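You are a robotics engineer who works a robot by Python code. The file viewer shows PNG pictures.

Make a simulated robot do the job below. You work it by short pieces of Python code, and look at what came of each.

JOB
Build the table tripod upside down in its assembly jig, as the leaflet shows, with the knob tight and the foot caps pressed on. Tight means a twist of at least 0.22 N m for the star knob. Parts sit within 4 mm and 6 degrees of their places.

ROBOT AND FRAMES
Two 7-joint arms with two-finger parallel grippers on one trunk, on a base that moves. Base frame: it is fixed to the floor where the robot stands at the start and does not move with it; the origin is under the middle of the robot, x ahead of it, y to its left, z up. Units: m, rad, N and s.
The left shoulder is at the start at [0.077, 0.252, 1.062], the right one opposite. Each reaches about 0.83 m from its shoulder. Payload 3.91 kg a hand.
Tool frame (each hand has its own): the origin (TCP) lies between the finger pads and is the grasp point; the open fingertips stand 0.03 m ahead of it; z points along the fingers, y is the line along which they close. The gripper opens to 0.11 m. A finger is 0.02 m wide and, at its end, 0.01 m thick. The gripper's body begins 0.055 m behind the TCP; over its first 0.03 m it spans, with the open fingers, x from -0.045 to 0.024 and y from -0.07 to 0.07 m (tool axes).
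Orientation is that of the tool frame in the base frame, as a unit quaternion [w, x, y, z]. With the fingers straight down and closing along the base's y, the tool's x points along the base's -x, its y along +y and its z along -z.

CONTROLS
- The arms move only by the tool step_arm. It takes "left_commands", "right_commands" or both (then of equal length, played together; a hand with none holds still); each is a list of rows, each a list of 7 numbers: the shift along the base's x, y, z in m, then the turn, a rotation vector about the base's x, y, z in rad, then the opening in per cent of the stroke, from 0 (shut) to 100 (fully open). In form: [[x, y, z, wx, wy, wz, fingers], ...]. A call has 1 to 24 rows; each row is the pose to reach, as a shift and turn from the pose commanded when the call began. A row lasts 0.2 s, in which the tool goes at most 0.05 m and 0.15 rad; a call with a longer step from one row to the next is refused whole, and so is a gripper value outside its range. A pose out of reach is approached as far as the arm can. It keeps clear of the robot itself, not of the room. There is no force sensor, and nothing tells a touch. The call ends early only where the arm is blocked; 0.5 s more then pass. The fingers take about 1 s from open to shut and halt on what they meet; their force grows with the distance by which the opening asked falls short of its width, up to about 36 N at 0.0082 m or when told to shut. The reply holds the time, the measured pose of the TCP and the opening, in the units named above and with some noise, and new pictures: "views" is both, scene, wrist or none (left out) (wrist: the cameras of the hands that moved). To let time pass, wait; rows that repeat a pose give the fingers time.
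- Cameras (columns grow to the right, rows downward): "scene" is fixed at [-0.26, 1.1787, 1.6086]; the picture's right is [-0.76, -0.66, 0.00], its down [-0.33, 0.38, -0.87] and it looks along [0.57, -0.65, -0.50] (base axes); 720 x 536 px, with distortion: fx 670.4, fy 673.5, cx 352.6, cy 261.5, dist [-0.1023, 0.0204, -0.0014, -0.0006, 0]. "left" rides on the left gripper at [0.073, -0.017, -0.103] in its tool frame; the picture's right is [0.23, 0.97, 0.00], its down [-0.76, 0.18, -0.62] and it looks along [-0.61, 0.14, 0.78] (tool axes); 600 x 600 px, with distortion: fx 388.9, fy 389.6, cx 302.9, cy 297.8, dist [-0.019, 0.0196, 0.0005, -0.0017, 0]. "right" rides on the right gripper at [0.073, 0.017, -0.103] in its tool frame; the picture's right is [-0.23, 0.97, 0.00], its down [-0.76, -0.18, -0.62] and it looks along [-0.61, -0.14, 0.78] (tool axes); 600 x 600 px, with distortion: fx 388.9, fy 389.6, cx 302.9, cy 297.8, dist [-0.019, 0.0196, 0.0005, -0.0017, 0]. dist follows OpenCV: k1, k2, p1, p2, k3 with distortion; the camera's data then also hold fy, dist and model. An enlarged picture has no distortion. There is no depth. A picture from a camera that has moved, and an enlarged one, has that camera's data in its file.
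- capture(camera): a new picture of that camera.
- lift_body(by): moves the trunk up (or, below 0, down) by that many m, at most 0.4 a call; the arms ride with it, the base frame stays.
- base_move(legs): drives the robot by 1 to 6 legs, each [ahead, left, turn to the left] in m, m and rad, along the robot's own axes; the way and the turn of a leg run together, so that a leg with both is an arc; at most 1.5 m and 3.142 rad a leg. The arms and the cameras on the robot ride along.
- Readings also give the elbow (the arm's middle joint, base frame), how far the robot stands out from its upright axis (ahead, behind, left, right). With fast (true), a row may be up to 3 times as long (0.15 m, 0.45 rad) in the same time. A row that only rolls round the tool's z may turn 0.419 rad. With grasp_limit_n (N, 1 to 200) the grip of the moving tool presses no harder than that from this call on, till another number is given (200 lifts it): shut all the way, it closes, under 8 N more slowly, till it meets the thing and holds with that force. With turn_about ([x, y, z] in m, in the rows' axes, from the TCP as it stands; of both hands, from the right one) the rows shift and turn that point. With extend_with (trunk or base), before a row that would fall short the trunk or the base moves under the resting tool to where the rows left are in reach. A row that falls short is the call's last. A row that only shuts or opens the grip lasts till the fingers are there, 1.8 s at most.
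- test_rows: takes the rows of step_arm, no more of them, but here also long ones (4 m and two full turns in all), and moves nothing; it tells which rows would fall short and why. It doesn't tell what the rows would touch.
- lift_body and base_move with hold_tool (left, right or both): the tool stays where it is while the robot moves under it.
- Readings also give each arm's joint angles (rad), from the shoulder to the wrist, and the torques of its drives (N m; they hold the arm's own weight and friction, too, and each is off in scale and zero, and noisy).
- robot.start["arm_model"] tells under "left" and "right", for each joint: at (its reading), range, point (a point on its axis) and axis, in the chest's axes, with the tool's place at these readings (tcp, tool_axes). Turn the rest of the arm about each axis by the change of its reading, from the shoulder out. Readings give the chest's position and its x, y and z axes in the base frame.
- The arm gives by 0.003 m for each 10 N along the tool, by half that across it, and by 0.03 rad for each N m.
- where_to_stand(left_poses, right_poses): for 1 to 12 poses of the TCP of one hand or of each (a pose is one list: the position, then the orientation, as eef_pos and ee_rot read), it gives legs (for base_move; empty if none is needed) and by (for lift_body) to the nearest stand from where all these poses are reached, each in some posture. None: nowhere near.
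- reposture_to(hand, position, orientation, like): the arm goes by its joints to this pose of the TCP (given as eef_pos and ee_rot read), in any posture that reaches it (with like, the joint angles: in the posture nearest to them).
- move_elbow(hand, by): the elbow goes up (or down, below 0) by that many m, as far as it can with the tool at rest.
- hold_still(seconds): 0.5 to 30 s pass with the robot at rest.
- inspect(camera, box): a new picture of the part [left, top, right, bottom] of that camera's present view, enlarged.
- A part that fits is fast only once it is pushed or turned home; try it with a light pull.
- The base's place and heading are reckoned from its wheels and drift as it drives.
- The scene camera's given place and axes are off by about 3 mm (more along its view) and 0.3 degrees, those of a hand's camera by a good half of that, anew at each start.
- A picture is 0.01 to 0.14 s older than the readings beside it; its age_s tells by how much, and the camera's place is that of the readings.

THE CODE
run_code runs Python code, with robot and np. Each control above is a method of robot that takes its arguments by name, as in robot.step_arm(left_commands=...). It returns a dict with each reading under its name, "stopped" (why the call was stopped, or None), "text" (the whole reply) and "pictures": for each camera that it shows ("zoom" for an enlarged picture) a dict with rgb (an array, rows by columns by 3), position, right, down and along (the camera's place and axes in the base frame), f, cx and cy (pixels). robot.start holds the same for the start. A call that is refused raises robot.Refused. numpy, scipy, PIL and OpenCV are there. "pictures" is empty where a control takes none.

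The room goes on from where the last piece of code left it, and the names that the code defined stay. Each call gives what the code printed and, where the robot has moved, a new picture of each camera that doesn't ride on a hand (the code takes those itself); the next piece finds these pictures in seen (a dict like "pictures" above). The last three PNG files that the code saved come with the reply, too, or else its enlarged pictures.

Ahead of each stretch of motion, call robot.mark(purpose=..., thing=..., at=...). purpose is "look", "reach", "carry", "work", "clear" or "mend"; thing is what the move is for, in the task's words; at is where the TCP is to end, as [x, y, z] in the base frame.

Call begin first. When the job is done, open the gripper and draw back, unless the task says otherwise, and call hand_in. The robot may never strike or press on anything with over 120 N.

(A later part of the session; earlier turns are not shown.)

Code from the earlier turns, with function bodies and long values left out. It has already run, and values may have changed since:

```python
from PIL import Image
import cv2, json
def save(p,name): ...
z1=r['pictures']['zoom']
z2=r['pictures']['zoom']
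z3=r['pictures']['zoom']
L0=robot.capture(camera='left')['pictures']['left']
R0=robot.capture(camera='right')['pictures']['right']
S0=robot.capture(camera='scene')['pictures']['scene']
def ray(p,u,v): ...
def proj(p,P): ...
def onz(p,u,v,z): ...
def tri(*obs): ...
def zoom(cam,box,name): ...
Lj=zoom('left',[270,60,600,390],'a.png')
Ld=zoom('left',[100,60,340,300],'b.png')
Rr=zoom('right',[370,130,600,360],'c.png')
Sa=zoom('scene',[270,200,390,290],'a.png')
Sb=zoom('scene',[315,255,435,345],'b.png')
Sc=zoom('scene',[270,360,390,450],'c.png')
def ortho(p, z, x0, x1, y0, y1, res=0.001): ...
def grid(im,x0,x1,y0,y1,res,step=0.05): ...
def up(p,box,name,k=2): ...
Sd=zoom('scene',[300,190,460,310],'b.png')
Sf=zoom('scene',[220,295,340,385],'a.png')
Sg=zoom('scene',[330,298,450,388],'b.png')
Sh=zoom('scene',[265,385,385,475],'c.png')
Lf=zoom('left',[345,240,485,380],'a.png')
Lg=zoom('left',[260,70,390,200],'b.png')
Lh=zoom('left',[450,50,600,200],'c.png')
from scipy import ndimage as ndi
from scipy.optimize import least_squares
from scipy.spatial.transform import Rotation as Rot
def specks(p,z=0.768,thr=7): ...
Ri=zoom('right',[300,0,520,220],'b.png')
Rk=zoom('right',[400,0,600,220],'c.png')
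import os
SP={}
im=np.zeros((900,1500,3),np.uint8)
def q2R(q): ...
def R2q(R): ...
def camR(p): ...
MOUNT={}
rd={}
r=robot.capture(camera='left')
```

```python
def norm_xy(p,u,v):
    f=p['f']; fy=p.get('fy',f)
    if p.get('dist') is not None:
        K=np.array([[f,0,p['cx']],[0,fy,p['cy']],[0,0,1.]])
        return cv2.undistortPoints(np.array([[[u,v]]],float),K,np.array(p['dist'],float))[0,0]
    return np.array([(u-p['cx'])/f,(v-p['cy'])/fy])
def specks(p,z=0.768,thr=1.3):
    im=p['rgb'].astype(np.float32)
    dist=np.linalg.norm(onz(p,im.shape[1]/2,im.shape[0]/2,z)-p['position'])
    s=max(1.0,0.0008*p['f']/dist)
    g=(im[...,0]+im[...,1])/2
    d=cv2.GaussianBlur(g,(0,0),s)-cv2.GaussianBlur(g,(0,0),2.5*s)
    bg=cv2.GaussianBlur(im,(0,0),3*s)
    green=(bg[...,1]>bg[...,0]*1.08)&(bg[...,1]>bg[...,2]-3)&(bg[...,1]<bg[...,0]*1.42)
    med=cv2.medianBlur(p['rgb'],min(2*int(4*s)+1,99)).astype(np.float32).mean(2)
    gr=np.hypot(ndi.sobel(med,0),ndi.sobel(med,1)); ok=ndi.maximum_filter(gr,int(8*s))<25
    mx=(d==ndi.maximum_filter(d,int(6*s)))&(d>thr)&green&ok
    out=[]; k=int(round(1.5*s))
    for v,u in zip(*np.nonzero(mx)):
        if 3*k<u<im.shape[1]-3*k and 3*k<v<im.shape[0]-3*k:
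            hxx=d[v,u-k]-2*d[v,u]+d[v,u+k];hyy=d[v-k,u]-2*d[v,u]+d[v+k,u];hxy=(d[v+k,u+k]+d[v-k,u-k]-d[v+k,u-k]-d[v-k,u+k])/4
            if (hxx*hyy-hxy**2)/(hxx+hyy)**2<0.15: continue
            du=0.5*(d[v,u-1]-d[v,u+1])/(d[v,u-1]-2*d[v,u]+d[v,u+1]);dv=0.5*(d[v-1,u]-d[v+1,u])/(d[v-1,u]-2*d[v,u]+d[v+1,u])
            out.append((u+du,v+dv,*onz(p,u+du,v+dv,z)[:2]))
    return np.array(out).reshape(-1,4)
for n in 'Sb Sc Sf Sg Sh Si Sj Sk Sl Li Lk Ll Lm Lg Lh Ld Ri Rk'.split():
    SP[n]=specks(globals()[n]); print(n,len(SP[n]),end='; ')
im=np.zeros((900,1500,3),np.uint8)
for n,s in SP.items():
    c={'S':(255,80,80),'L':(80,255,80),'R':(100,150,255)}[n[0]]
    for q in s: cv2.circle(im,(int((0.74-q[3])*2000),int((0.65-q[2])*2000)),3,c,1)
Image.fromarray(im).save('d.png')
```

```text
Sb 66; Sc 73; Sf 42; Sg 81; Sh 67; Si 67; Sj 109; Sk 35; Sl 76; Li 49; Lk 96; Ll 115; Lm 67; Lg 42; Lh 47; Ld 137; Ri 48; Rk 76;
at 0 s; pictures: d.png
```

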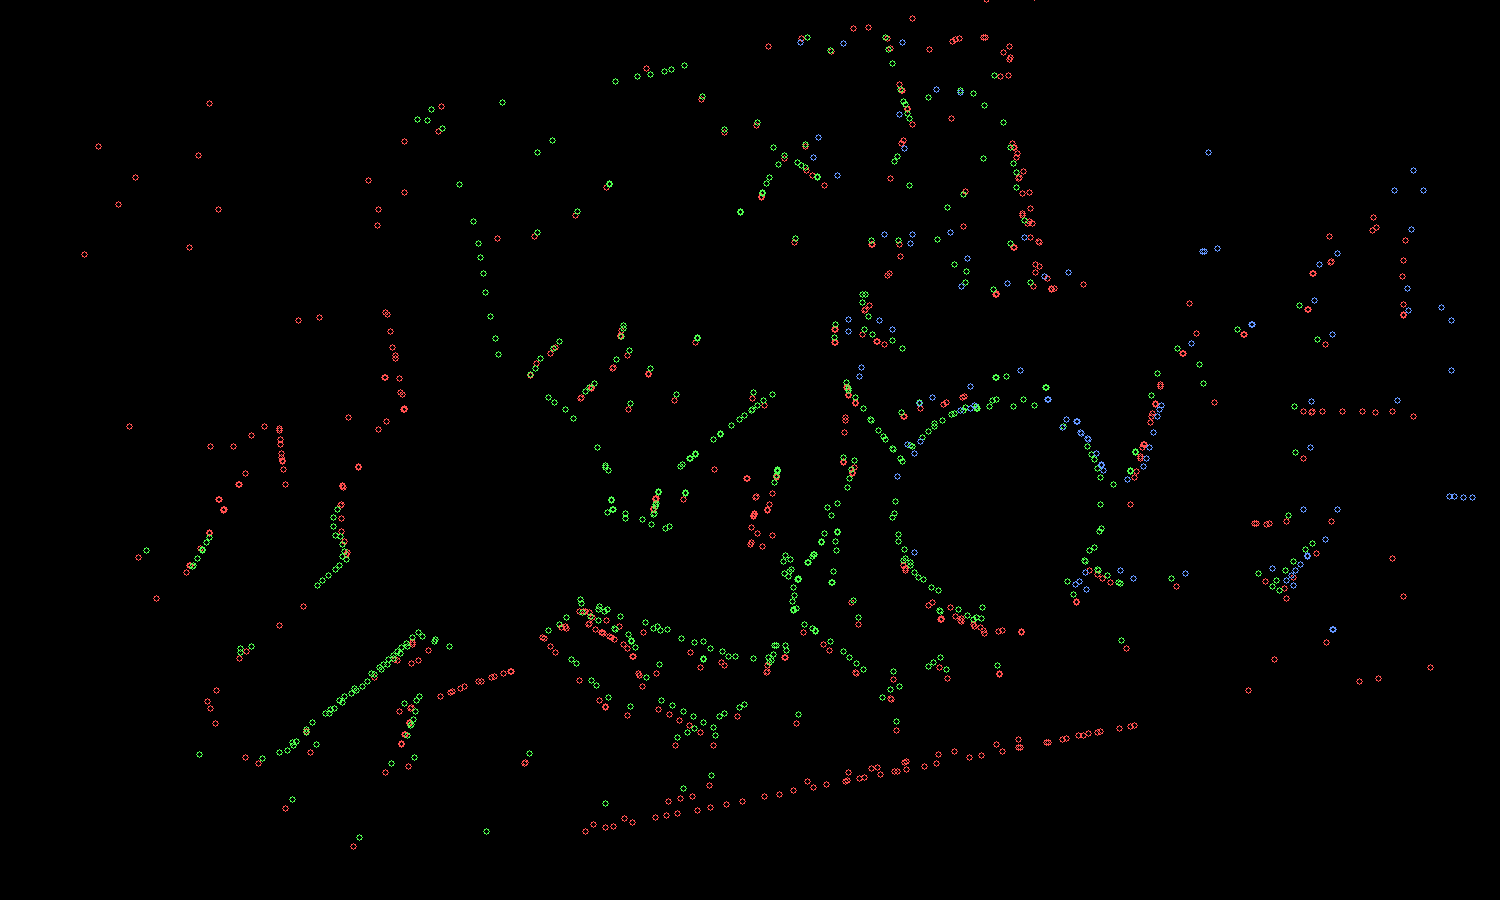

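```python
def cam_of(p):
    if np.allclose(p['position'],[-0.26,1.1787,1.6086],atol=1e-3): return 'scene'
    return p.get('cam')
for n,v in list(globals().items()):
    if isinstance(v,dict) and 'rgb' in v and n[0] in 'SLR': v['cam']={'S':'scene','L':'left','R':'right'}[n[0]]
for v in (z1,z2,z3): v['cam']='scene'
def zoom(cam,box,name=None):
    p=robot.inspect(camera=cam,box=[int(round(b)) for b in box])['pictures']['zoom']; p['cam']=cam
    if name: save(p,name)
    return p
def cap(cam,name=None):
    p=robot.capture(camera=cam)['pictures'][cam]; p['cam']=cam
    if name: save(p,name)
    return p
CAL={'scene':np.zeros(6),'left':np.zeros(6),'right':np.zeros(6)}
STN={}
def skey(p): return (p['cam'],)+tuple(np.round(p['position'],4))
def cpose(p,cal=None,stn=None):
    cal=CAL if cal is None else cal; stn=STN if stn is None else stn
    d=cal[p['cam']]+stn.get(skey(p),np.zeros(6)); R=camR(p)
    return np.array(p['position'])+R@d[:3], R@Rot.from_rotvec(d[3:]).as_matrix()
def C(p):
    o,R=cpose(p); q=dict(p); q.update(position=o,right=R[:,0],down=R[:,1],along=R[:,2]); return q
PTS={}   # name -> list of (pic,u,v)
def bundle(verbose=True):
    global ZT,XYZ
    names=[n for n in PTS if len({skey(o[0]) for o in PTS[n]})>=2]
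    keys=sorted({skey(o[0]) for n in names for o in PTS[n] if o[0]['cam']!='scene'})
    pics={}
    obs=[]
    for i,n in enumerate(names):
        for p,u,v in PTS[n]:
            pics[skey(p)]=p
            obs.append((i,skey(p),*norm_xy(p,u,v)))
    kl=list(pics); I=np.array([o[0] for o in obs]); Kx=np.array([kl.index(o[1]) for o in obs]); XY=np.array([o[2:] for o in obs])
    sg=np.array([0.0002 if o[1][0]=='scene' else 0.0005 for o in obs])
    tab=np.array([n.startswith('t') for n in names])
    X0=np.array([onz(C(PTS[n][0][0]),*PTS[n][0][1:],ZT) if n.startswith('t') else tri(*[(C(p),u,v) for p,u,v in PTS[n]])[0] for n in names])
    base={k:(np.array(pics[k]['position']),camR(pics[k])) for k in kl}
    ns=len(keys)
    def un(x):
        cal=dict(zip(('scene','left','right'),x[:18].reshape(3,6))); stn=dict(zip(keys,x[19:19+6*ns].reshape(-1,6)))
        return cal,x[18],stn,x[19+6*ns:].reshape(-1,3)
    def res(x):
        cal,zt,stn,X=un(x)
        D=np.array([cal[k[0]]+stn.get(k,np.zeros(6)) for k in kl]); R0=np.array([base[k][1] for k in kl]); O=np.array([base[k][0] for k in kl])+np.einsum('nij,nj->ni',R0,D[:,:3])
        R=R0@Rot.from_rotvec(D[:,3:]).as_matrix()
        c=np.einsum('nji,nj->ni',R[Kx],X[I]-O[Kx])
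        e=(c[:,:2]/c[:,2:]-XY)/sg[:,None]
        e=e/ (1+(e**2).sum(1,keepdims=True)/9)**0.25
        pr=[cal['scene']/np.array([.003,.003,.005,.004,.004,.004]),cal['left']/np.array([.0015,.0015,.0025,.0025,.0025,.0025]),cal['right']/np.array([.0015,.0015,.0025,.0025,.0025,.0025])]
        pr+=[stn[k]/np.array([.0004]*3+[.0012]*3) for k in keys]
        return np.concatenate([e.ravel(),(X[tab,2]-zt)/0.00005,*pr])
    x0=np.concatenate([CAL['scene'],CAL['left'],CAL['right'],[ZT],*[STN.get(k,np.zeros(6)) for k in keys],X0.ravel()])
    s=least_squares(res,x0,x_scale=0.001,method='lm' if len(res(x0))>len(x0) else 'trf',max_nfev=30*len(x0))
    cal,ZT,stn,X=un(s.x); CAL.update(cal); STN.update(stn); XYZ=dict(zip(names,X))
    e=np.linalg.norm(s.fun[:2*len(obs)].reshape(-1,2),axis=1)
    if verbose:
        sd=np.sqrt(np.diag(np.linalg.inv(s.jac.T@s.jac)))
        print('n',len(names),'rms',np.sqrt((e**2).mean()),'ZT',round(ZT,4),'+-',round(sd[18],4))
        for i,k in enumerate(CAL): print(k,CAL[k],sd[6*i:6*i+6])
        print('bad',[(names[o[0]],o[1][0],round(float(x),1)) for o,x in zip(obs,e) if x>3])
    return {n:max(e[I==i]) for i,n in enumerate(names)}
ZT=0.763
PTS.update({
't1':[(Sh,604,356),(Lh,192,62)],'t2':[(Sh,587,383),(Lh,242,59)],'t3':[(Sh,520,517),(Lh,476,29)],'t4':[(Sh,74,464),(Lh,441,525)],
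't5':[(Ld,174,316),(Rk,391,293)],'t6':[(Ld,275,310),(Rk,502,236)],'t7':[(Ld,108,246),(Rk,331,246)],'t8':[(Ld,43,162),(Rk,276,188)],
'rivF':[(Sf,409,523),(Lf,238,50)],'rivR':[(Sg,238,506),(Lg,419,305)],
'peg':[(Sc,348,143),(Lj,280,245)],'m_disc':[(Sg,487,189),(Ld,176,180),(Rk,454,122)],
'forkF1':[(Sf,291,175),(Lf,255,433)],'forkF2':[(Sf,256,207),(Lf,332,436)],
'forkFb1':[(Sf,318,462),(Lf,177,169)],'forkFb2':[(Sf,279,500),(Lf,246,170)],
})
bundle(); print(XYZ)
```

```text
n 16 rms 0.4931457571079203 ZT 0.7604 +- 0.0025
scene [-0.0012  0.0003  0.0015 -0.0023 -0.0024  0.0002] [0.0023 0.0023 0.0044 0.0017 0.0017 0.0019]
left [-0.      0.0001  0.0012  0.0007 -0.001  -0.0004] [0.0013 0.0012 0.0018 0.0019 0.002  0.0018]
right [-0.0003 -0.0002 -0.0019 -0.      0.0007 -0.0008] [0.0014 0.0013 0.002  0.0022 0.0022 0.0021]
bad []
{'t1': array([0.2724, 0.5355, 0.7604]), 't2': array([0.2692, 0.5468, 0.7604]), 't3': array([0.2511, 0.5971, 0.7604]), 't4': array([0.3589, 0.6652, 0.7604]), 't5': array([0.4662, 0.2342, 0.7604]), 't6': array([0.4527, 0.2791, 0.7604]), 't7': array([0.44  , 0.2057, 0.7604]), 't8': array([0.4108, 0.1802, 0.7604]), 'rivF': array([0.4809, 0.5186, 0.7723]), 'rivR': array([0.3633, 0.4169, 0.7727]), 'peg': array([0.3923, 0.5016, 0.8077]), 'm_disc': array([0.3977, 0.2398, 0.7831]), 'forkF1': array([0.5259, 0.5177, 0.8859]), 'forkF2': array([0.5214, 0.5366, 0.8866]), 'forkFb1': array([0.5253, 0.5167, 0.772 ]), 'forkFb2': array([0.521 , 0.5376, 0.7718])}
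at 0 s; pictures: none, as the robot has not moved
```

```python
def strong(p,thr=2.0):
    return specks(C(p),z=ZT,thr=thr)
def automatch(plist,tol=0.0015,thr=1.8,iso=0.005):
    for p in plist:
        s=strong(p,thr)
        if len(s)==0: continue
        D=np.linalg.norm(s[:,None,2:]-s[None,:,2:],axis=2)+np.eye(len(s))
        s=s[D.min(1)>iso]
        for q in s:
            best=None
            for n in PTS:
                if n.startswith('t'):
                    if n not in LM: LM[n]=onz(C(PTS[n][0][0]),*PTS[n][0][1:],ZT)[:2]
                    d=np.linalg.norm(LM[n]-q[2:])
                    if d<tol and (best is None or d<best[0]): best=(d,n)
            if best:
                if skey(p) not in [skey(o[0]) for o in PTS[best[1]]]: PTS[best[1]].append((p,q[0],q[1]))
            else:
                n='t%d'%(100+len(PTS)); 
                while n in PTS: n+='x'
                PTS[n]=[(p,q[0],q[1])]
LM={}
automatch([globals()[n] for n in 'Lg Lh Ld Li Lk Ll Lm Sb Sc Sf Sg Sh Si Sj Sk Sl Ri Rk'.split()],tol=0.0012)
e=bundle()
for n,x in e.items():
    if x>2.2 and n.startswith('t'): del PTS[n]
e=bundle()
up(Sa,[290,0,720,400],'a.png',2)
up(Sb,[80,0,580,350],'b.png',2)
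up(Rr,[0,40,450,540],'c.png',2)
```

```text
n 107 rms 0.5464535868743838 ZT 0.7608 +- 0.0023
scene [-0.0003  0.0007  0.0017 -0.0014 -0.0025  0.0007] [0.002  0.0016 0.004  0.0005 0.0014 0.0009]
left [ 0.0002  0.      0.0006  0.0001 -0.0027 -0.001 ] [0.0012 0.0011 0.0017 0.0014 0.0014 0.0015]
right [-0.0003  0.0001 -0.001   0.0011  0.0003 -0.0006] [0.0013 0.0012 0.0017 0.0018 0.0017 0.0016]
bad []
n 106 rms 0.526449940748718 ZT 0.7608 +- 0.0023
scene [-0.0003  0.0007  0.0018 -0.0014 -0.0025  0.0007] [0.002  0.0016 0.004  0.0005 0.0014 0.0009]
left [ 0.0002  0.      0.0006  0.0001 -0.0027 -0.001 ] [0.0012 0.0011 0.0017 0.0014 0.0014 0.0015]
right [-0.0003  0.0002 -0.001   0.0011  0.0003 -0.0006] [0.0013 0.0012 0.0017 0.0018 0.0017 0.0016]
bad []
at 0 s; pictures: a.png, b.png, c.png
```

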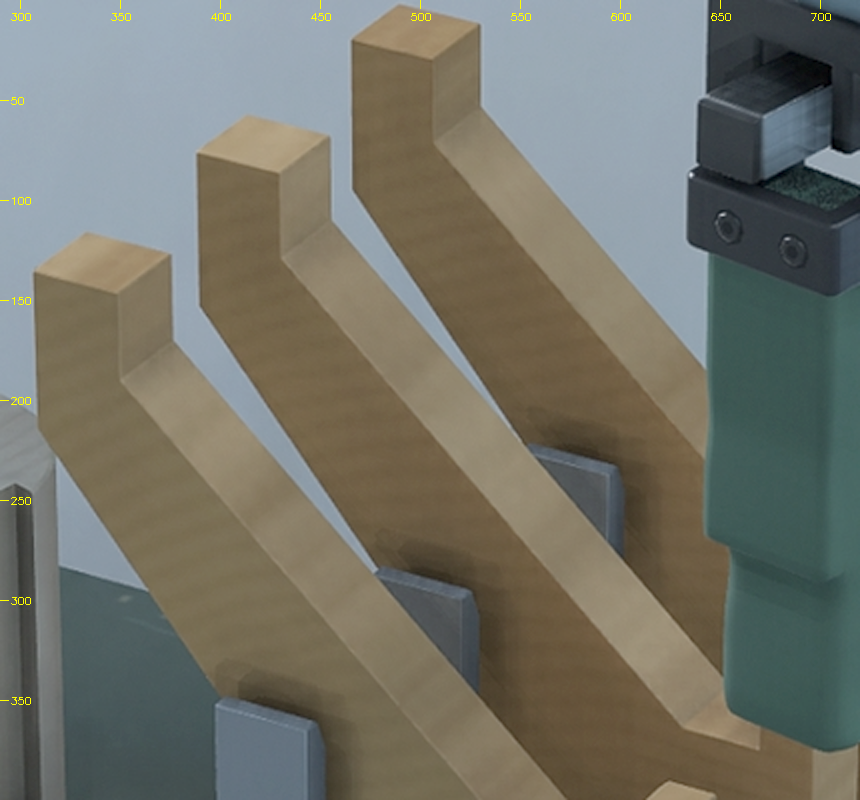

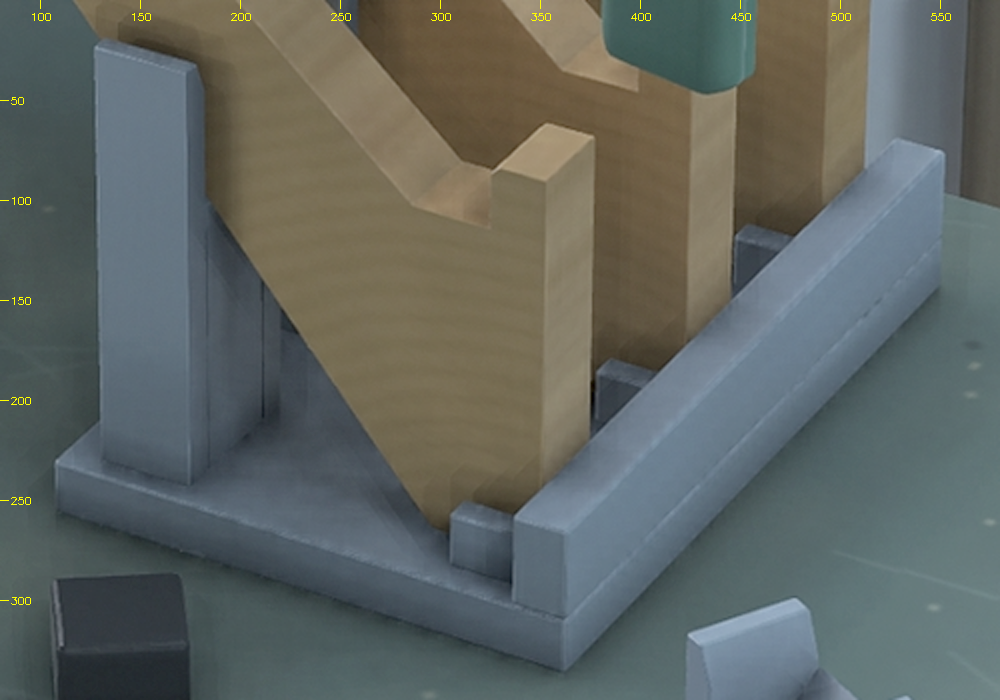

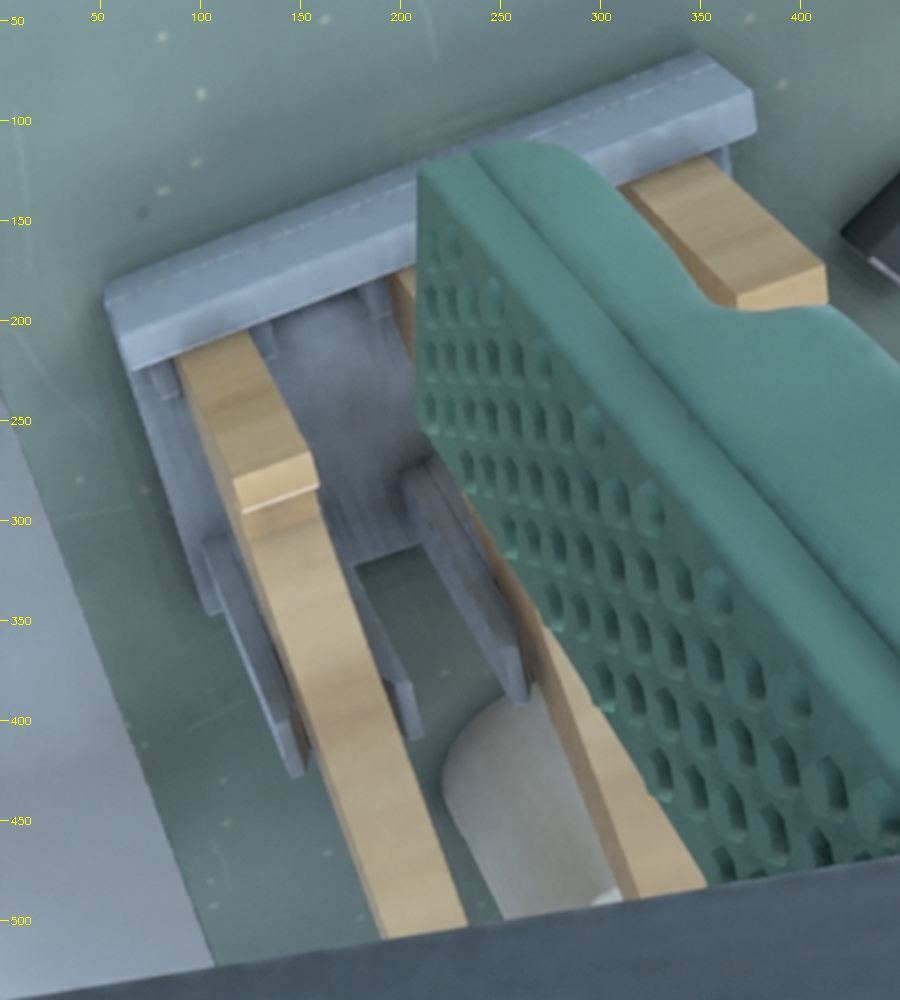

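```python
def T(*obs): return tri(*[(C(p),u,v) for p,u,v in obs])
def Z(p,u,v,z): return onz(C(p),u,v,z)
def onplane(p,u,v,P0,n):
    o,d=ray(C(p),u,v); n=np.array(n,float); return o+d*((np.array(P0)-o)@n)/(d@n)
print('rack corners',Z(Sb,108,256,ZT),Z(Sb,362,334,ZT),Z(Sb,550,143,ZT))
A=T((Sb,352,90),(Rr,412,172)); B_=T((Sb,376.5,68),(Rr,368,188)); print('leg1 tenon top near corners',A,B_)
print('leg3 tenon top',T((Sd,440,259),(Rr,153,266)),T((Sd,455,245),(Rr,118,281)))
a=Z(Sb,362,334,ZT);b=Z(Sb,550,143,ZT); th=np.arctan2(*(a-b)[[1,0]])-np.pi/2; print('rack yaw',np.degrees(th))
u=np.array([np.cos(th),np.sin(th),0]);v=np.array([-np.sin(th),np.cos(th),0])
A=A[0]
for nm,(p,x,y) in dict(tenon_top_in=(Sb,352,90),tenon_top_out=(Sb,326,85),notch1=(Sb,325,114),notch2=(Sb,286,101),bottom=(Sb,295,262),low_edge=(Sb,185,100),knee_up=(Sa,350,189),top_in=(Sa,349,147),top_out=(Sa,307,136),knee_low=(Sa,309,215)).items():
    P=onplane(p,x,y,A,v); print(nm,P,round((P-A)@u,4),round(P[2],4))
Pt=onplane(Sa,349,147,A,v)
for x,y in [(375,127),(429,86),(455,68),(506,29),(530,12)]:
    P=Z(Sa,x,y,Pt[2]); print(P,(P-A)@u,(P-A)@v)
print('leaflet',Z(S0,188,407,ZT),Z(S0,312,297,ZT),Z(Sf,553,26,ZT))
print('table',Z(S0,80,383,ZT),Z(S0,349,513,ZT),Z(Sa,76,214,ZT),Z(Ri,9,104,ZT))
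print('knob',Z(Sa,79,249,ZT+0.025))
```

```text
rack corners [0.6274 0.2311 0.7608] [0.5196 0.2082 0.7608] [0.5488 0.053  0.7608]
leg1 tenon top near corners (array([0.5329, 0.1999, 0.858 ]), [0.0001, 0.0001]) (array([0.5365, 0.1815, 0.8578]), [0.0, 0.0])
leg3 tenon top (array([0.5549, 0.0853, 0.858 ]), [0.0, 0.0]) (array([0.5586, 0.0684, 0.8583]), [0.0005, 0.0005])
rack yaw 10.675470980281352
tenon_top_in [0.533  0.1999 0.858 ] 0.0001 0.858
tenon_top_out [0.5437 0.2019 0.8569] 0.0109 0.8569
notch1 [0.5439 0.2019 0.8444] 0.0112 0.8444
notch2 [0.5602 0.205  0.845 ] 0.0277 0.845
bottom [0.5559 0.2042 0.7754] 0.0233 0.7754
low_edge [0.603  0.2131 0.8323] 0.0713 0.8323
knee_up [0.6468 0.2213 0.9222] 0.1159 0.9222
top_in [0.6468 0.2213 0.9396] 0.1159 0.9396
top_out [0.6648 0.2247 0.9395] 0.1342 0.9395
knee_low [0.665  0.2248 0.9065] 0.1343 0.9065
[0.6507 0.203  0.9396] 0.11630486974991922 -0.018702865388770872
[0.6586 0.1642 0.9396] 0.11688989303900814 -0.05832021867204723
[0.6615 0.1461 0.9396] 0.1163978392018841 -0.07665861113822539
[0.6696 0.1071 0.9396] 0.11709516456033209 -0.11648899228946905
[0.6727 0.0892 0.9396] 0.11680750284996297 -0.13469263306216467
leaflet [0.5813 0.6793 0.7608] [0.6665 0.2603 0.7608] [0.6598 0.2674 0.7608]
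table [0.7951 0.7804 0.7608] [0.1991 0.6626 0.7608] [0.9373 0.0946 0.7608] [ 0.3328 -0.0228  0.7608]
knob [0.8776 0.1482 0.7858]
at 0 s; pictures: none, as the robot has not moved
```

```python
def circ(c,r,z,n=180,a0=0,a1=2*np.pi):
    t=np.linspace(a0,a1,n); return np.stack([c[0]+r*np.cos(t),c[1]+r*np.sin(t),np.full(n,z)],1)
def overlay(p,curves,name,box=None,k=2,gamma=0.7):
    H,W=p['rgb'].shape[:2]
    x0,y0,x1,y1=box or (0,0,W,H)
    im=cv2.resize(p['rgb'][y0:y1,x0:x1],None,fx=k,fy=k,interpolation=cv2.INTER_CUBIC)
    im=np.ascontiguousarray(np.clip(255*(im/255.)**gamma,0,255).astype(np.uint8))
    q=C(p)
    for c in curves:
        uv=(proj(q,c)-[x0,y0]+0.5)*k-0.5
        if len(uv)==1: cv2.drawMarker(im,tuple(int(round(t)) for t in uv[0]),(255,0,0),cv2.MARKER_CROSS,10,1)
        else: cv2.polylines(im,[np.round(np.clip(uv,-1e5,1e5)*16).astype(np.int32)],False,(255,0,0),1,cv2.LINE_AA,4)
    Image.fromarray(im).save(name)
def fitcirc(p,pts,z):
    P=np.array([Z(p,*x,z)[:2] for x in pts]); s=least_squares(lambda x:np.linalg.norm(P-x[:2],axis=1)-x[2],[*P.mean(0),0.02]); return s.x,np.round(s.fun,5)
bot=[(195,470),(215,472),(235,472),(260,470),(290,462),(310,451),(321,439)]
print(fitcirc(Sa,bot,ZT))
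top=[(144,224),(160,205),(190,192),(210,188),(290,197),(310,212),(317,228),(245,268),(220,269),(190,265),(165,255)]
for z in (0.84,0.845,0.85,0.855): print(z,fitcirc(Sa,top,z),Z(Sa,229.5,226,z))
print(fitcirc(Rr,[(250,389),(235,400),(225,415),(222,430)],ZT))
```

```text
(array([0.7542, 0.1804, 0.0385]), array([ 0.0004, -0.0002, -0.0005,  0.    ,  0.0003,  0.0002, -0.0003]))
0.84 (array([0.7699, 0.1629, 0.0353]), array([-0.0002,  0.0001,  0.0004,  0.0004, -0.0003, -0.0007,  0.0003,
        0.0006,  0.0005, -0.0001, -0.001 ])) [0.7705 0.1624 0.84  ]
0.845 (array([0.7632, 0.1695, 0.0351]), array([-0.0002,  0.0001,  0.0004,  0.0004, -0.0003, -0.0007,  0.0003,
        0.0006,  0.0005, -0.    , -0.001 ])) [0.7638 0.169  0.845 ]
0.85 (array([0.7565, 0.1761, 0.0348]), array([-0.0002,  0.0001,  0.0004,  0.0004, -0.0003, -0.0007,  0.0002,
        0.0006,  0.0005, -0.    , -0.001 ])) [0.7571 0.1756 0.85  ]
0.855 (array([0.7498, 0.1827, 0.0346]), array([-0.0001,  0.0001,  0.0004,  0.0004, -0.0003, -0.0007,  0.0002,
        0.0006,  0.0005, -0.    , -0.001 ])) [0.7504 0.1823 0.855 ]
(array([0.7481, 0.1807, 0.0316]), array([-0.0001,  0.0001, -0.0001,  0.0001]))
at 0 s; pictures: none, as the robot has not moved
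```

```python
zh=ZT+0.093
hc=fitcirc(Sa,top,zh)[0][:2]; print(hc)
for x in [(268,262),(305,245),(260,259),(298,242),(143,227),(153,250),(155,225),(164,247),(278,193),(271,196)]:
    P=Z(Sa,*x,zh); d=P[:2]-hc; print(x,np.linalg.norm(d).round(4),np.degrees(np.arctan2(d[1],d[0])).round(1))
vw=np.array([0.71,-0.70,0])
print('stud top',onplane(Sa,226,124,[*hc,0],vw),'width',np.linalg.norm(onplane(Sa,217,170,[*hc,0],vw)-onplane(Sa,237.5,170,[*hc,0],vw)))
a=np.radians(169); n=np.array([np.cos(a),np.sin(a),0])
print('slot bottom',onplane(Sa,278,431,np.array([*hc,0])+0.034*n,n),onplane(Sa,309,416,np.array([*hc,0])+0.034*n,n))
# leaflet top corner: lies in the vertical plane through the bottom corner, along the table's x
bR=Z(S0,312,297,ZT); bL=Z(S0,188,407,ZT)
print('leaflet top',onplane(S0,252,181,bR,v),onplane(S0,105,265,bL,v))
# jig
J=XYZ['peg']; print(J,XYZ['rivF'],XYZ['rivR'])
print('platform',[ (z,fitcirc(Lj,[(167,230),(190,165),(230,128),(290,117),(345,143),(368,195),(350,252),(290,299),(230,305),(185,280)],z)[0],fitcirc(Sc,[(157,235),(190,165),(260,120),(350,107),(450,124),(520,178),(542,240),(500,318),(420,359),(220,335)],z)[0]) for z in (0.772,0.775,0.778)])
overlay(Sa,[circ(hc,0.035,zh),circ(hc,0.035,ZT)],'a.png',[40,100,360,490])
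def Rdown(psi,tilt=0):
    # tilt>0: fingers lean forward (toward tool -x side), camera side sinks
    R0=np.diag([-1.,1,-1]); return Rot.from_euler('z',psi,degrees=True).as_matrix()@Rot.from_euler('y',-tilt,degrees=True).as_matrix()@R0
def pose(P,R): return [float(x) for x in P]+[float(x) for x in R2q(R)]
for nm,ps in dict(hub=[pose([*hc,0.84],Rdown(0))],knob=[pose([0.878,0.148,0.79],Rdown(0))],knobtilt=[pose([0.878,0.148,0.79],Rdown(0,30))],jig=[pose([0.392,0.5,0.87],Rdown(0))]).items():
    print(nm,'L',robot.where_to_stand(left_poses=ps)['text']); print(nm,'R',robot.where_to_stand(right_poses=ps)['text'])
```

```text
[0.7514 0.1812]
(268, 262) 0.0338 160.7
(305, 245) 0.0343 -165.6
(260, 259) 0.0301 157.6
(298, 242) 0.0306 -163.8
(143, 227) 0.0346 41.0
(153, 250) 0.035 74.5
(155, 225) 0.03 37.8
(164, 247) 0.0302 75.0
(278, 193) 0.0342 -80.5
(271, 196) 0.0306 -78.8
stud top [0.7513 0.1811 0.8996] width 0.008102193769449966
slot bottom [0.7186 0.1908 0.776 ] [0.7157 0.1757 0.7774]
leaflet top [0.8139 0.2881 1.0174] [0.73   0.7073 1.0195]
[0.3921 0.5008 0.8084] [0.4807 0.5177 0.773 ] [0.3631 0.4161 0.7735]
platform [(0.772, array([0.392 , 0.5007, 0.0595]), array([0.3931, 0.5004, 0.0599])), (0.775, array([0.3911, 0.4995, 0.0591]), array([0.3907, 0.5028, 0.0597])), (0.778, array([0.3901, 0.4984, 0.0587]), array([0.3884, 0.5053, 0.0595]))]
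hub L legs: [[0.225, -0.3, 0.0]]
by: 0.0
hub R legs: [[0.225, 0.3, 0.0]]
by: 0.1
knob L legs: [[0.375, -0.375, 0.0]]
by: 0.0
knob R legs: [[0.225, 0.3, 0.0], [0.0, 0.0, 0.524]]
by: 0.1
knobtilt L legs: [[0.225, -0.3, 0.0]]
by: -0.1
knobtilt R legs: [[0.15, 0.3, 0.0], [0.0, 0.0, 0.262]]
by: 0.0
jig L legs: []
by: 0.0
jig R legs: [[0.0, 0.375, 0.0]]
by: 0.0
at 0 s; pictures: scene, a.png
```

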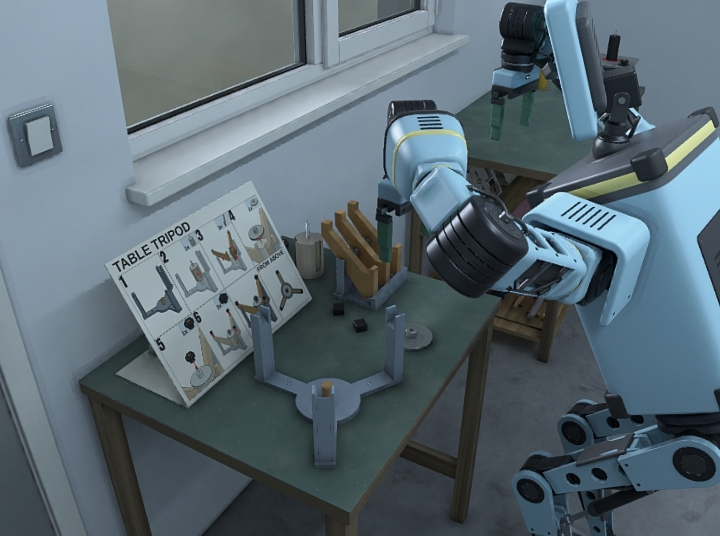

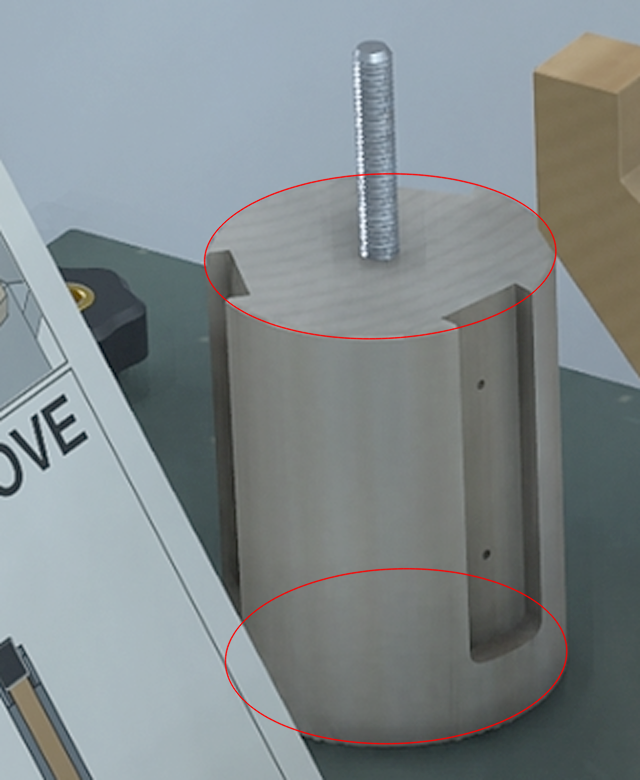

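```python
ST=dict(robot.start)
CMD={h:(np.array(ST[h+'_eef_pos']),q2R(ST[h+'_ee_rot'])) for h in ('left','right')}
def row(h,P,R,g):
    P0,R0=CMD[h]; return [*map(float,np.array(P)-P0),*map(float,Rot.from_matrix(R@R0.T).as_rotvec()),float(g)]
for nm,P,R in [('hub0',[*hc,0.84],Rdown(0)),('hub20',[*hc,0.84],Rdown(0,20)),('hub35',[*hc,0.84],Rdown(0,35)),('knob',[0.878,0.148,0.79],Rdown(0)),('knob45',[0.878,0.148,0.79],Rdown(0,45))]:
    r=robot.test_rows(left_commands=[row('left',P,R,100)]); print(nm,r['text'])
print(r.keys())
for nm,(x,y) in dict(hip=(697,463),knee=(533,490),kneefront=(512,485),knee2=(572,432),waist=(607,395),chestfront=(572,300)).items():
    print(nm,[onplane(S0,x,y,[0,yy,0],[0,1,0]) for yy in (0.12,-0.1)])
Sm=zoom('scene',[390,330,720,536],'a.png'); Sn=zoom('scene',[440,60,660,380],'b.png'); Rm=zoom('right',[0,120,260,380],'c.png')
```

```text
hub0 left hand would fall short: row 1 (row 1: joint 2 at its end (1 is at the shoulder); short by 0.155 m and 0.0 rad; no clear posture reaches the last pose from here; it does with the base 0.1 m ahead and 0.0 to the left; it does with the tool turned by [0.0, -0.524, 0.0] rad about the base axes; with extend_with the robot looks for a place from which the rows are in reach)
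hub20 left hand would fall short: row 1 (row 1: joint 2 at its end (1 is at the shoulder); short by 0.104 m and 0.07 rad; another posture of the arm reaches the last pose; with extend_with the robot looks for a place from which the rows are in reach)
hub35 left hand would fall short: row 1 (row 1: joint 2 at its end (1 is at the shoulder); short by 0.066 m and 0.07 rad; another posture of the arm reaches the last pose; with extend_with the robot looks for a place from which the rows are in reach)
knob left hand would fall short: row 1 (row 1: joint 2 at its end (1 is at the shoulder); short by 0.297 m and 0.0 rad; no clear posture reaches the last pose from here; it does with the base 0.2 m ahead and 0.0 to the left and the trunk moved by -0.15; with extend_with the robot looks for a place from which the rows are in reach)
knob45 left hand would fall short: row 1 (row 1: joint 2 at its end (1 is at the shoulder); short by 0.203 m and 0.244 rad; the last pose is in reach with the trunk moved by -0.15 m; with extend_with the robot looks for a place from which the rows are in reach)
dict_keys(['stopped', 'text', 'left hand would fall short', 'pictures'])
hip [array([-0.1822,  0.12  ,  0.6849]), array([-0.1662, -0.1   ,  0.4931])]
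knee [array([0.1154, 0.12  , 0.3983]), array([ 0.1932, -0.1   ,  0.1469])]
kneefront [array([0.1676, 0.12  , 0.3774]), array([ 0.2563, -0.1   ,  0.1217])]
knee2 [array([0.0595, 0.12  , 0.6155]), array([ 0.1258, -0.1   ,  0.4093])]
waist [array([0.0096, 0.12  , 0.7442]), array([ 0.0654, -0.1   ,  0.5648])]
chestfront [array([0.1157, 0.12  , 0.9187]), array([ 0.1936, -0.1   ,  0.7755])]
at 0 s; pictures: scene, a.png, b.png, c.png
```

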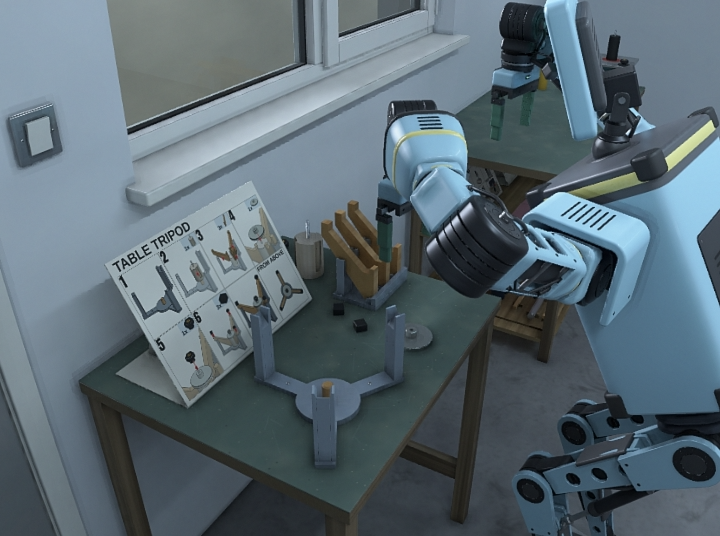

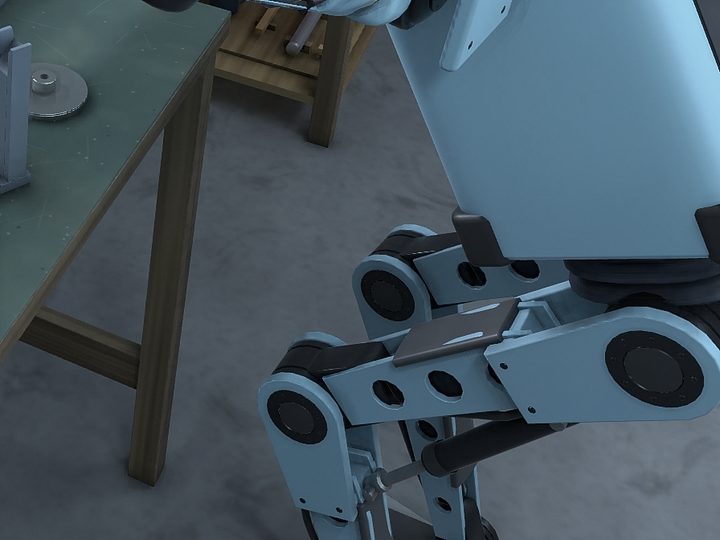

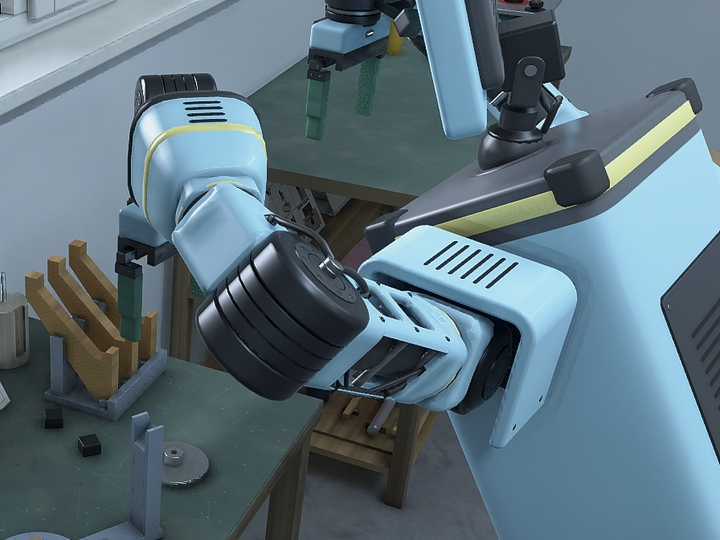

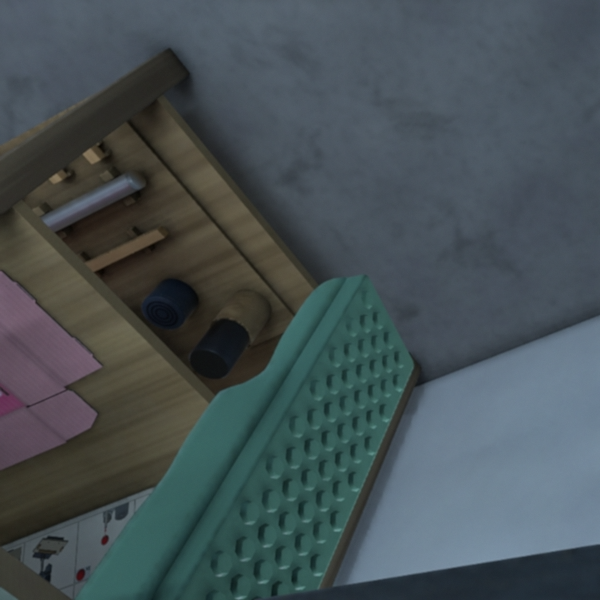

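```python
AM=robot.start['arm_model']
def fk(h,q,chest=None,full=False):
    m=AM[h]; R=np.eye(3); t=np.zeros(3); pts=[];axs=[]
    for i in range(7):
        a=np.array(m['axis'][i]); a=a/np.linalg.norm(a); p=np.array(m['point'][i])
        pts.append(R@p+t); axs.append(R@a)
        th=q[i]-m['at'][i]; K=np.array([[0,-a[2],a[1]],[a[2],0,-a[0]],[-a[1],a[0],0]]); Ri=np.eye(3)+np.sin(th)*K+(1-np.cos(th))*K@K
        t=R@(p-Ri@p)+t; R=R@Ri
    P=R@np.array(m['tcp'])+t; Rt=R@np.array(m['tool_axes']).T
    cp,cR=chest if chest is not None else CH
    if full: return cR@P+cp,cR@Rt,np.array(pts)@cR.T+cp,np.array(axs)@cR.T
    return cR@P+cp,cR@Rt
CH=(np.array(ST['chest position']),np.array(ST['chest axes']).T)
print(fk('left',ST['left_joint angles']),fk('right',ST['right_joint angles']))
print('chest top front',onplane(S0,527,197,[0,0.17,0],[0,1,0]),'head',onplane(S0,545,10,[0,0.1,0],[0,1,0]),onplane(S0,573,138,[0,0.1,0],[0,1,0]))
print('shelf',Z(Rm,172,48,0),Z(Rm,420,383,0),Z(Sm,320,148,0),'table leg',Z(Sm,152,486,0))
J=np.array([0.392,0.5007])
def pol(r,a,z,c=None): 
    c=J if c is None else c; return np.array([c[0]+r*np.cos(np.radians(a)),c[1]+r*np.sin(np.radians(a)),z])
jigp=[pose(pol(0,0,0.91),Rdown(11))]+[pose(pol(0.155,a,0.97),Rdown(11)) for a in (11,131,251)]+[pose(pol(0.07,a,0.88),Rdown(a)) for a in (11,131,251)]
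legp=[pose([0.57,0.2,0.86],Rdown(11)),pose([0.59,0.085,0.86],Rdown(11))]
hubp=[pose([*hc,0.845],Rdown(11))]; knobp=[pose([0.878,0.148,0.795],Rdown(11))]
for nm,ps in dict(all=jigp+legp+hubp+knobp,noknob=jigp+legp+hubp,nohub=jigp+legp,jig=jigp).items():
    print(nm,'L',robot.where_to_stand(left_poses=ps)['text'].replace('\n',' '),'| R',robot.where_to_stand(right_poses=ps)['text'].replace('\n',' '))
for x in (0.62,0.66,0.70,0.74,0.78,0.82,0.86,0.9):
    print(x,robot.where_to_stand(left_poses=[pose([x,0.2,0.84],Rdown(11))])['text'].replace('\n',' '))
```

```text
(array([0.3327, 0.3599, 1.0835]), array([[-1.    , -0.0012, -0.0002],
       [-0.0012,  1.    , -0.0011],
       [ 0.0002, -0.0012, -1.    ]])) (array([ 0.3632, -0.0304,  1.1802]), array([[-1.    , -0.0002,  0.0009],
       [-0.0001,  1.    ,  0.0006],
       [-0.0009,  0.0007, -1.    ]]))
chest top front [0.2127 0.17   1.1179] head [0.2559 0.1    1.4206] [0.1741 0.1    1.2172]
shelf [ 0.4977 -0.8088  0.    ] [ 1.114  -0.7144  0.    ] [ 0.5067 -0.8069  0.    ] table leg [0.3372 0.0173 0.    ]
all L legs: None by: None | R legs: None by: None
noknob L legs: [[0.0, 0.0, -0.524]] by: -0.1 | R legs: [[0.075, 0.3, 0.0], [0.0, 0.0, 0.524]] by: 0.1
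nohub L legs: [[0.0, 0.0, -0.262]] by: 0.0 | R legs: [[0.075, 0.3, 0.0], [0.0, 0.0, 0.524]] by: 0.1
jig L legs: [[0.0, 0.075, 0.0]] by: 0.0 | R legs: [[0.075, 0.3, 0.0], [0.0, 0.0, 0.524]] by: 0.1
0.62 legs: [[0.0, 0.0, -0.262]] by: 0.0
0.66 legs: [[0.0, 0.0, -0.262]] by: -0.1
0.7 legs: [[0.0, 0.0, -0.524]] by: 0.0
0.74 legs: [[0.225, -0.3, 0.0]] by: 0.0
0.78 legs: [[0.225, -0.3, 0.0], [0.0, 0.0, -0.262]] by: 0.0
0.82 legs: [[0.375, -0.375, 0.0]] by: 0.0
0.86 legs: [[0.375, -0.375, 0.0]] by: -0.1
0.9 legs: [[0.45, -0.375, 0.0]] by: 0.0
at 0 s; pictures: scene
```

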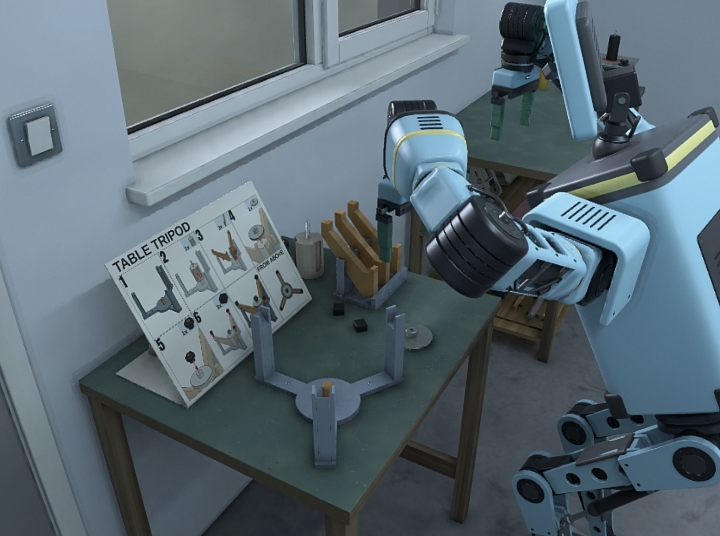

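```python
TH=np.radians(10.9); U=np.array([np.cos(TH),np.sin(TH),0]); V=np.array([-np.sin(TH),np.cos(TH),0])
def uvz(P): return np.array([P@U,P@V,P[2]])
print('wall floor line',uvz(Z(Rm,420,383,0)),uvz(Z(Rm,599,317,0)),uvz(Z(R0,365,214,0)),uvz(Z(S0,252,481,0)),uvz(Z(S0,202,535,0)),uvz(Z(L0,580,239,0)))
print('table far',uvz(Z(S0,80,383,ZT)),uvz(Z(Sa,76,214,ZT)),'near',uvz(Z(S0,349,513,ZT)),uvz(Z(Ri,9,104,ZT)))
So=zoom('scene',[100,130,220,220],'a.png')
Sp=zoom('scene',[380,10,500,100],'b.png')
print('knob',uvz(Z(Sa,79,249,ZT+0.025)),uvz(Z(Sa,79,249,ZT+0.03)))
```

```text
wall floor line [ 0.9588 -0.9122  0.    ] [ 0.9654 -0.5546  0.    ] [ 0.9568 -0.1211  0.    ] [ 0.9577  0.1268 -0.    ] [0.9587 0.3611 0.    ] [0.9616 1.2785 0.    ]
table far [0.9283 0.6159 0.7608] [ 0.9383 -0.0843  0.7608] near [0.3208 0.6131 0.7608] [ 0.3225 -0.0853  0.7608]
knob [ 0.8898 -0.0204  0.7858] [ 0.8841 -0.0129  0.7908]
at 0 s; pictures: a.png, b.png
```

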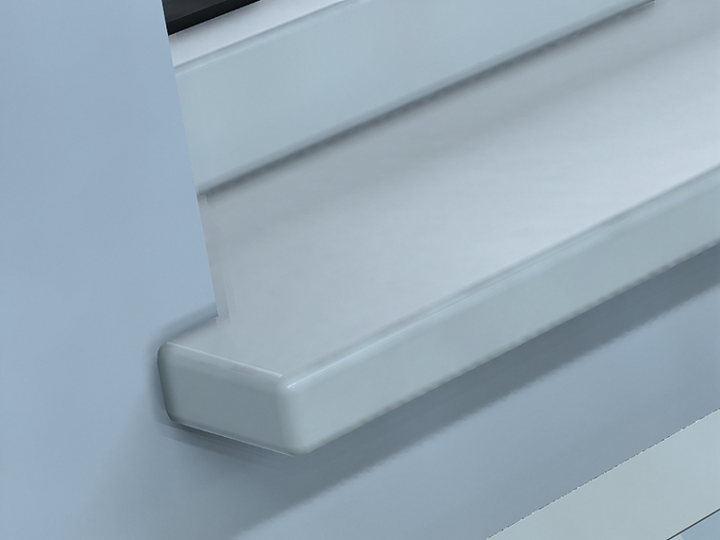

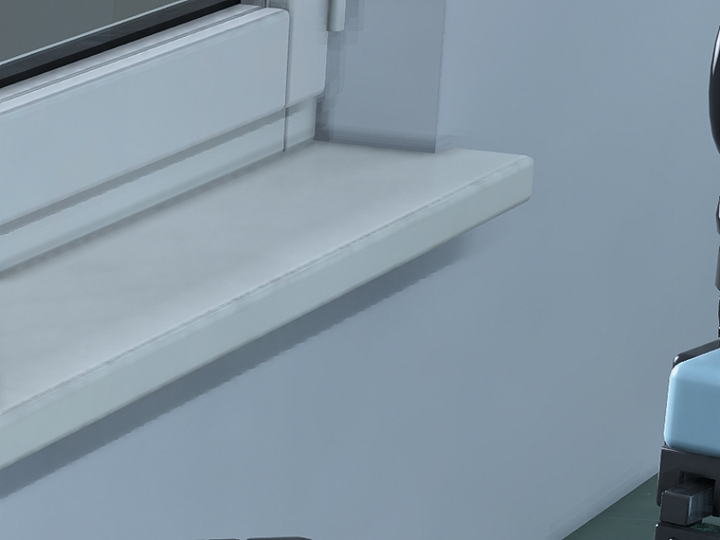

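```python
W0=0.958*U
a=onplane(So,166,343,W0,U); print(uvz(a), uvz(Z(So,288,378,a[2])), uvz(onplane(So,176,420,W0,U)))
b=onplane(Sp,437,152,W0,U); print(uvz(b), uvz(Z(Sp,530,158,b[2])))
Sq=zoom('scene',[360,90,560,300],'x.png')
def handmodel(P,R,g=0.11):
    cs=[]
    def box(x0,x1,y0,y1,z0,z1):
        c=np.array([[x0,y0,z0],[x1,y0,z0],[x1,y1,z0],[x0,y1,z0],[x0,y0,z0],[x0,y0,z1],[x1,y0,z1],[x1,y0,z0],[x1,y0,z1],[x1,y1,z1],[x1,y1,z0],[x1,y1,z1],[x0,y1,z1],[x0,y1,z0],[x0,y1,z1],[x0,y0,z1]]); cs.append(c@R.T+P)
    box(-.01,.01,g/2,g/2+.01,-0.0,0.03);box(-.01,.01,-g/2-.01,-g/2,-0.0,0.03);box(-.045,.024,-.07,.07,-.085,-.055)
    return cs
P,R,pts,axs=fk('left',ST['left_joint angles'],full=True)
overlay(Sq,handmodel(*CMD['left'])+[pts[2:],pts[5:6],pts[3:4]],'a.png',k=1.5)
Sr=zoom('scene',[470,0,620,150],'x.png')
P,R,pts,axs=fk('right',ST['right_joint angles'],full=True)
overlay(Sr,handmodel(*CMD['right'])+[pts[2:],pts[5:6],pts[3:4]],'b.png',k=1.5); os.remove('x.png')
```

```text
[0.958  0.3894 1.0799] [0.9016 0.3898 1.0799] [0.958  0.3912 1.0524]
[ 0.958  -1.2691  1.083 ] [ 0.8981 -1.2813  1.083 ]
at 0 s; pictures: a.png, b.png
```

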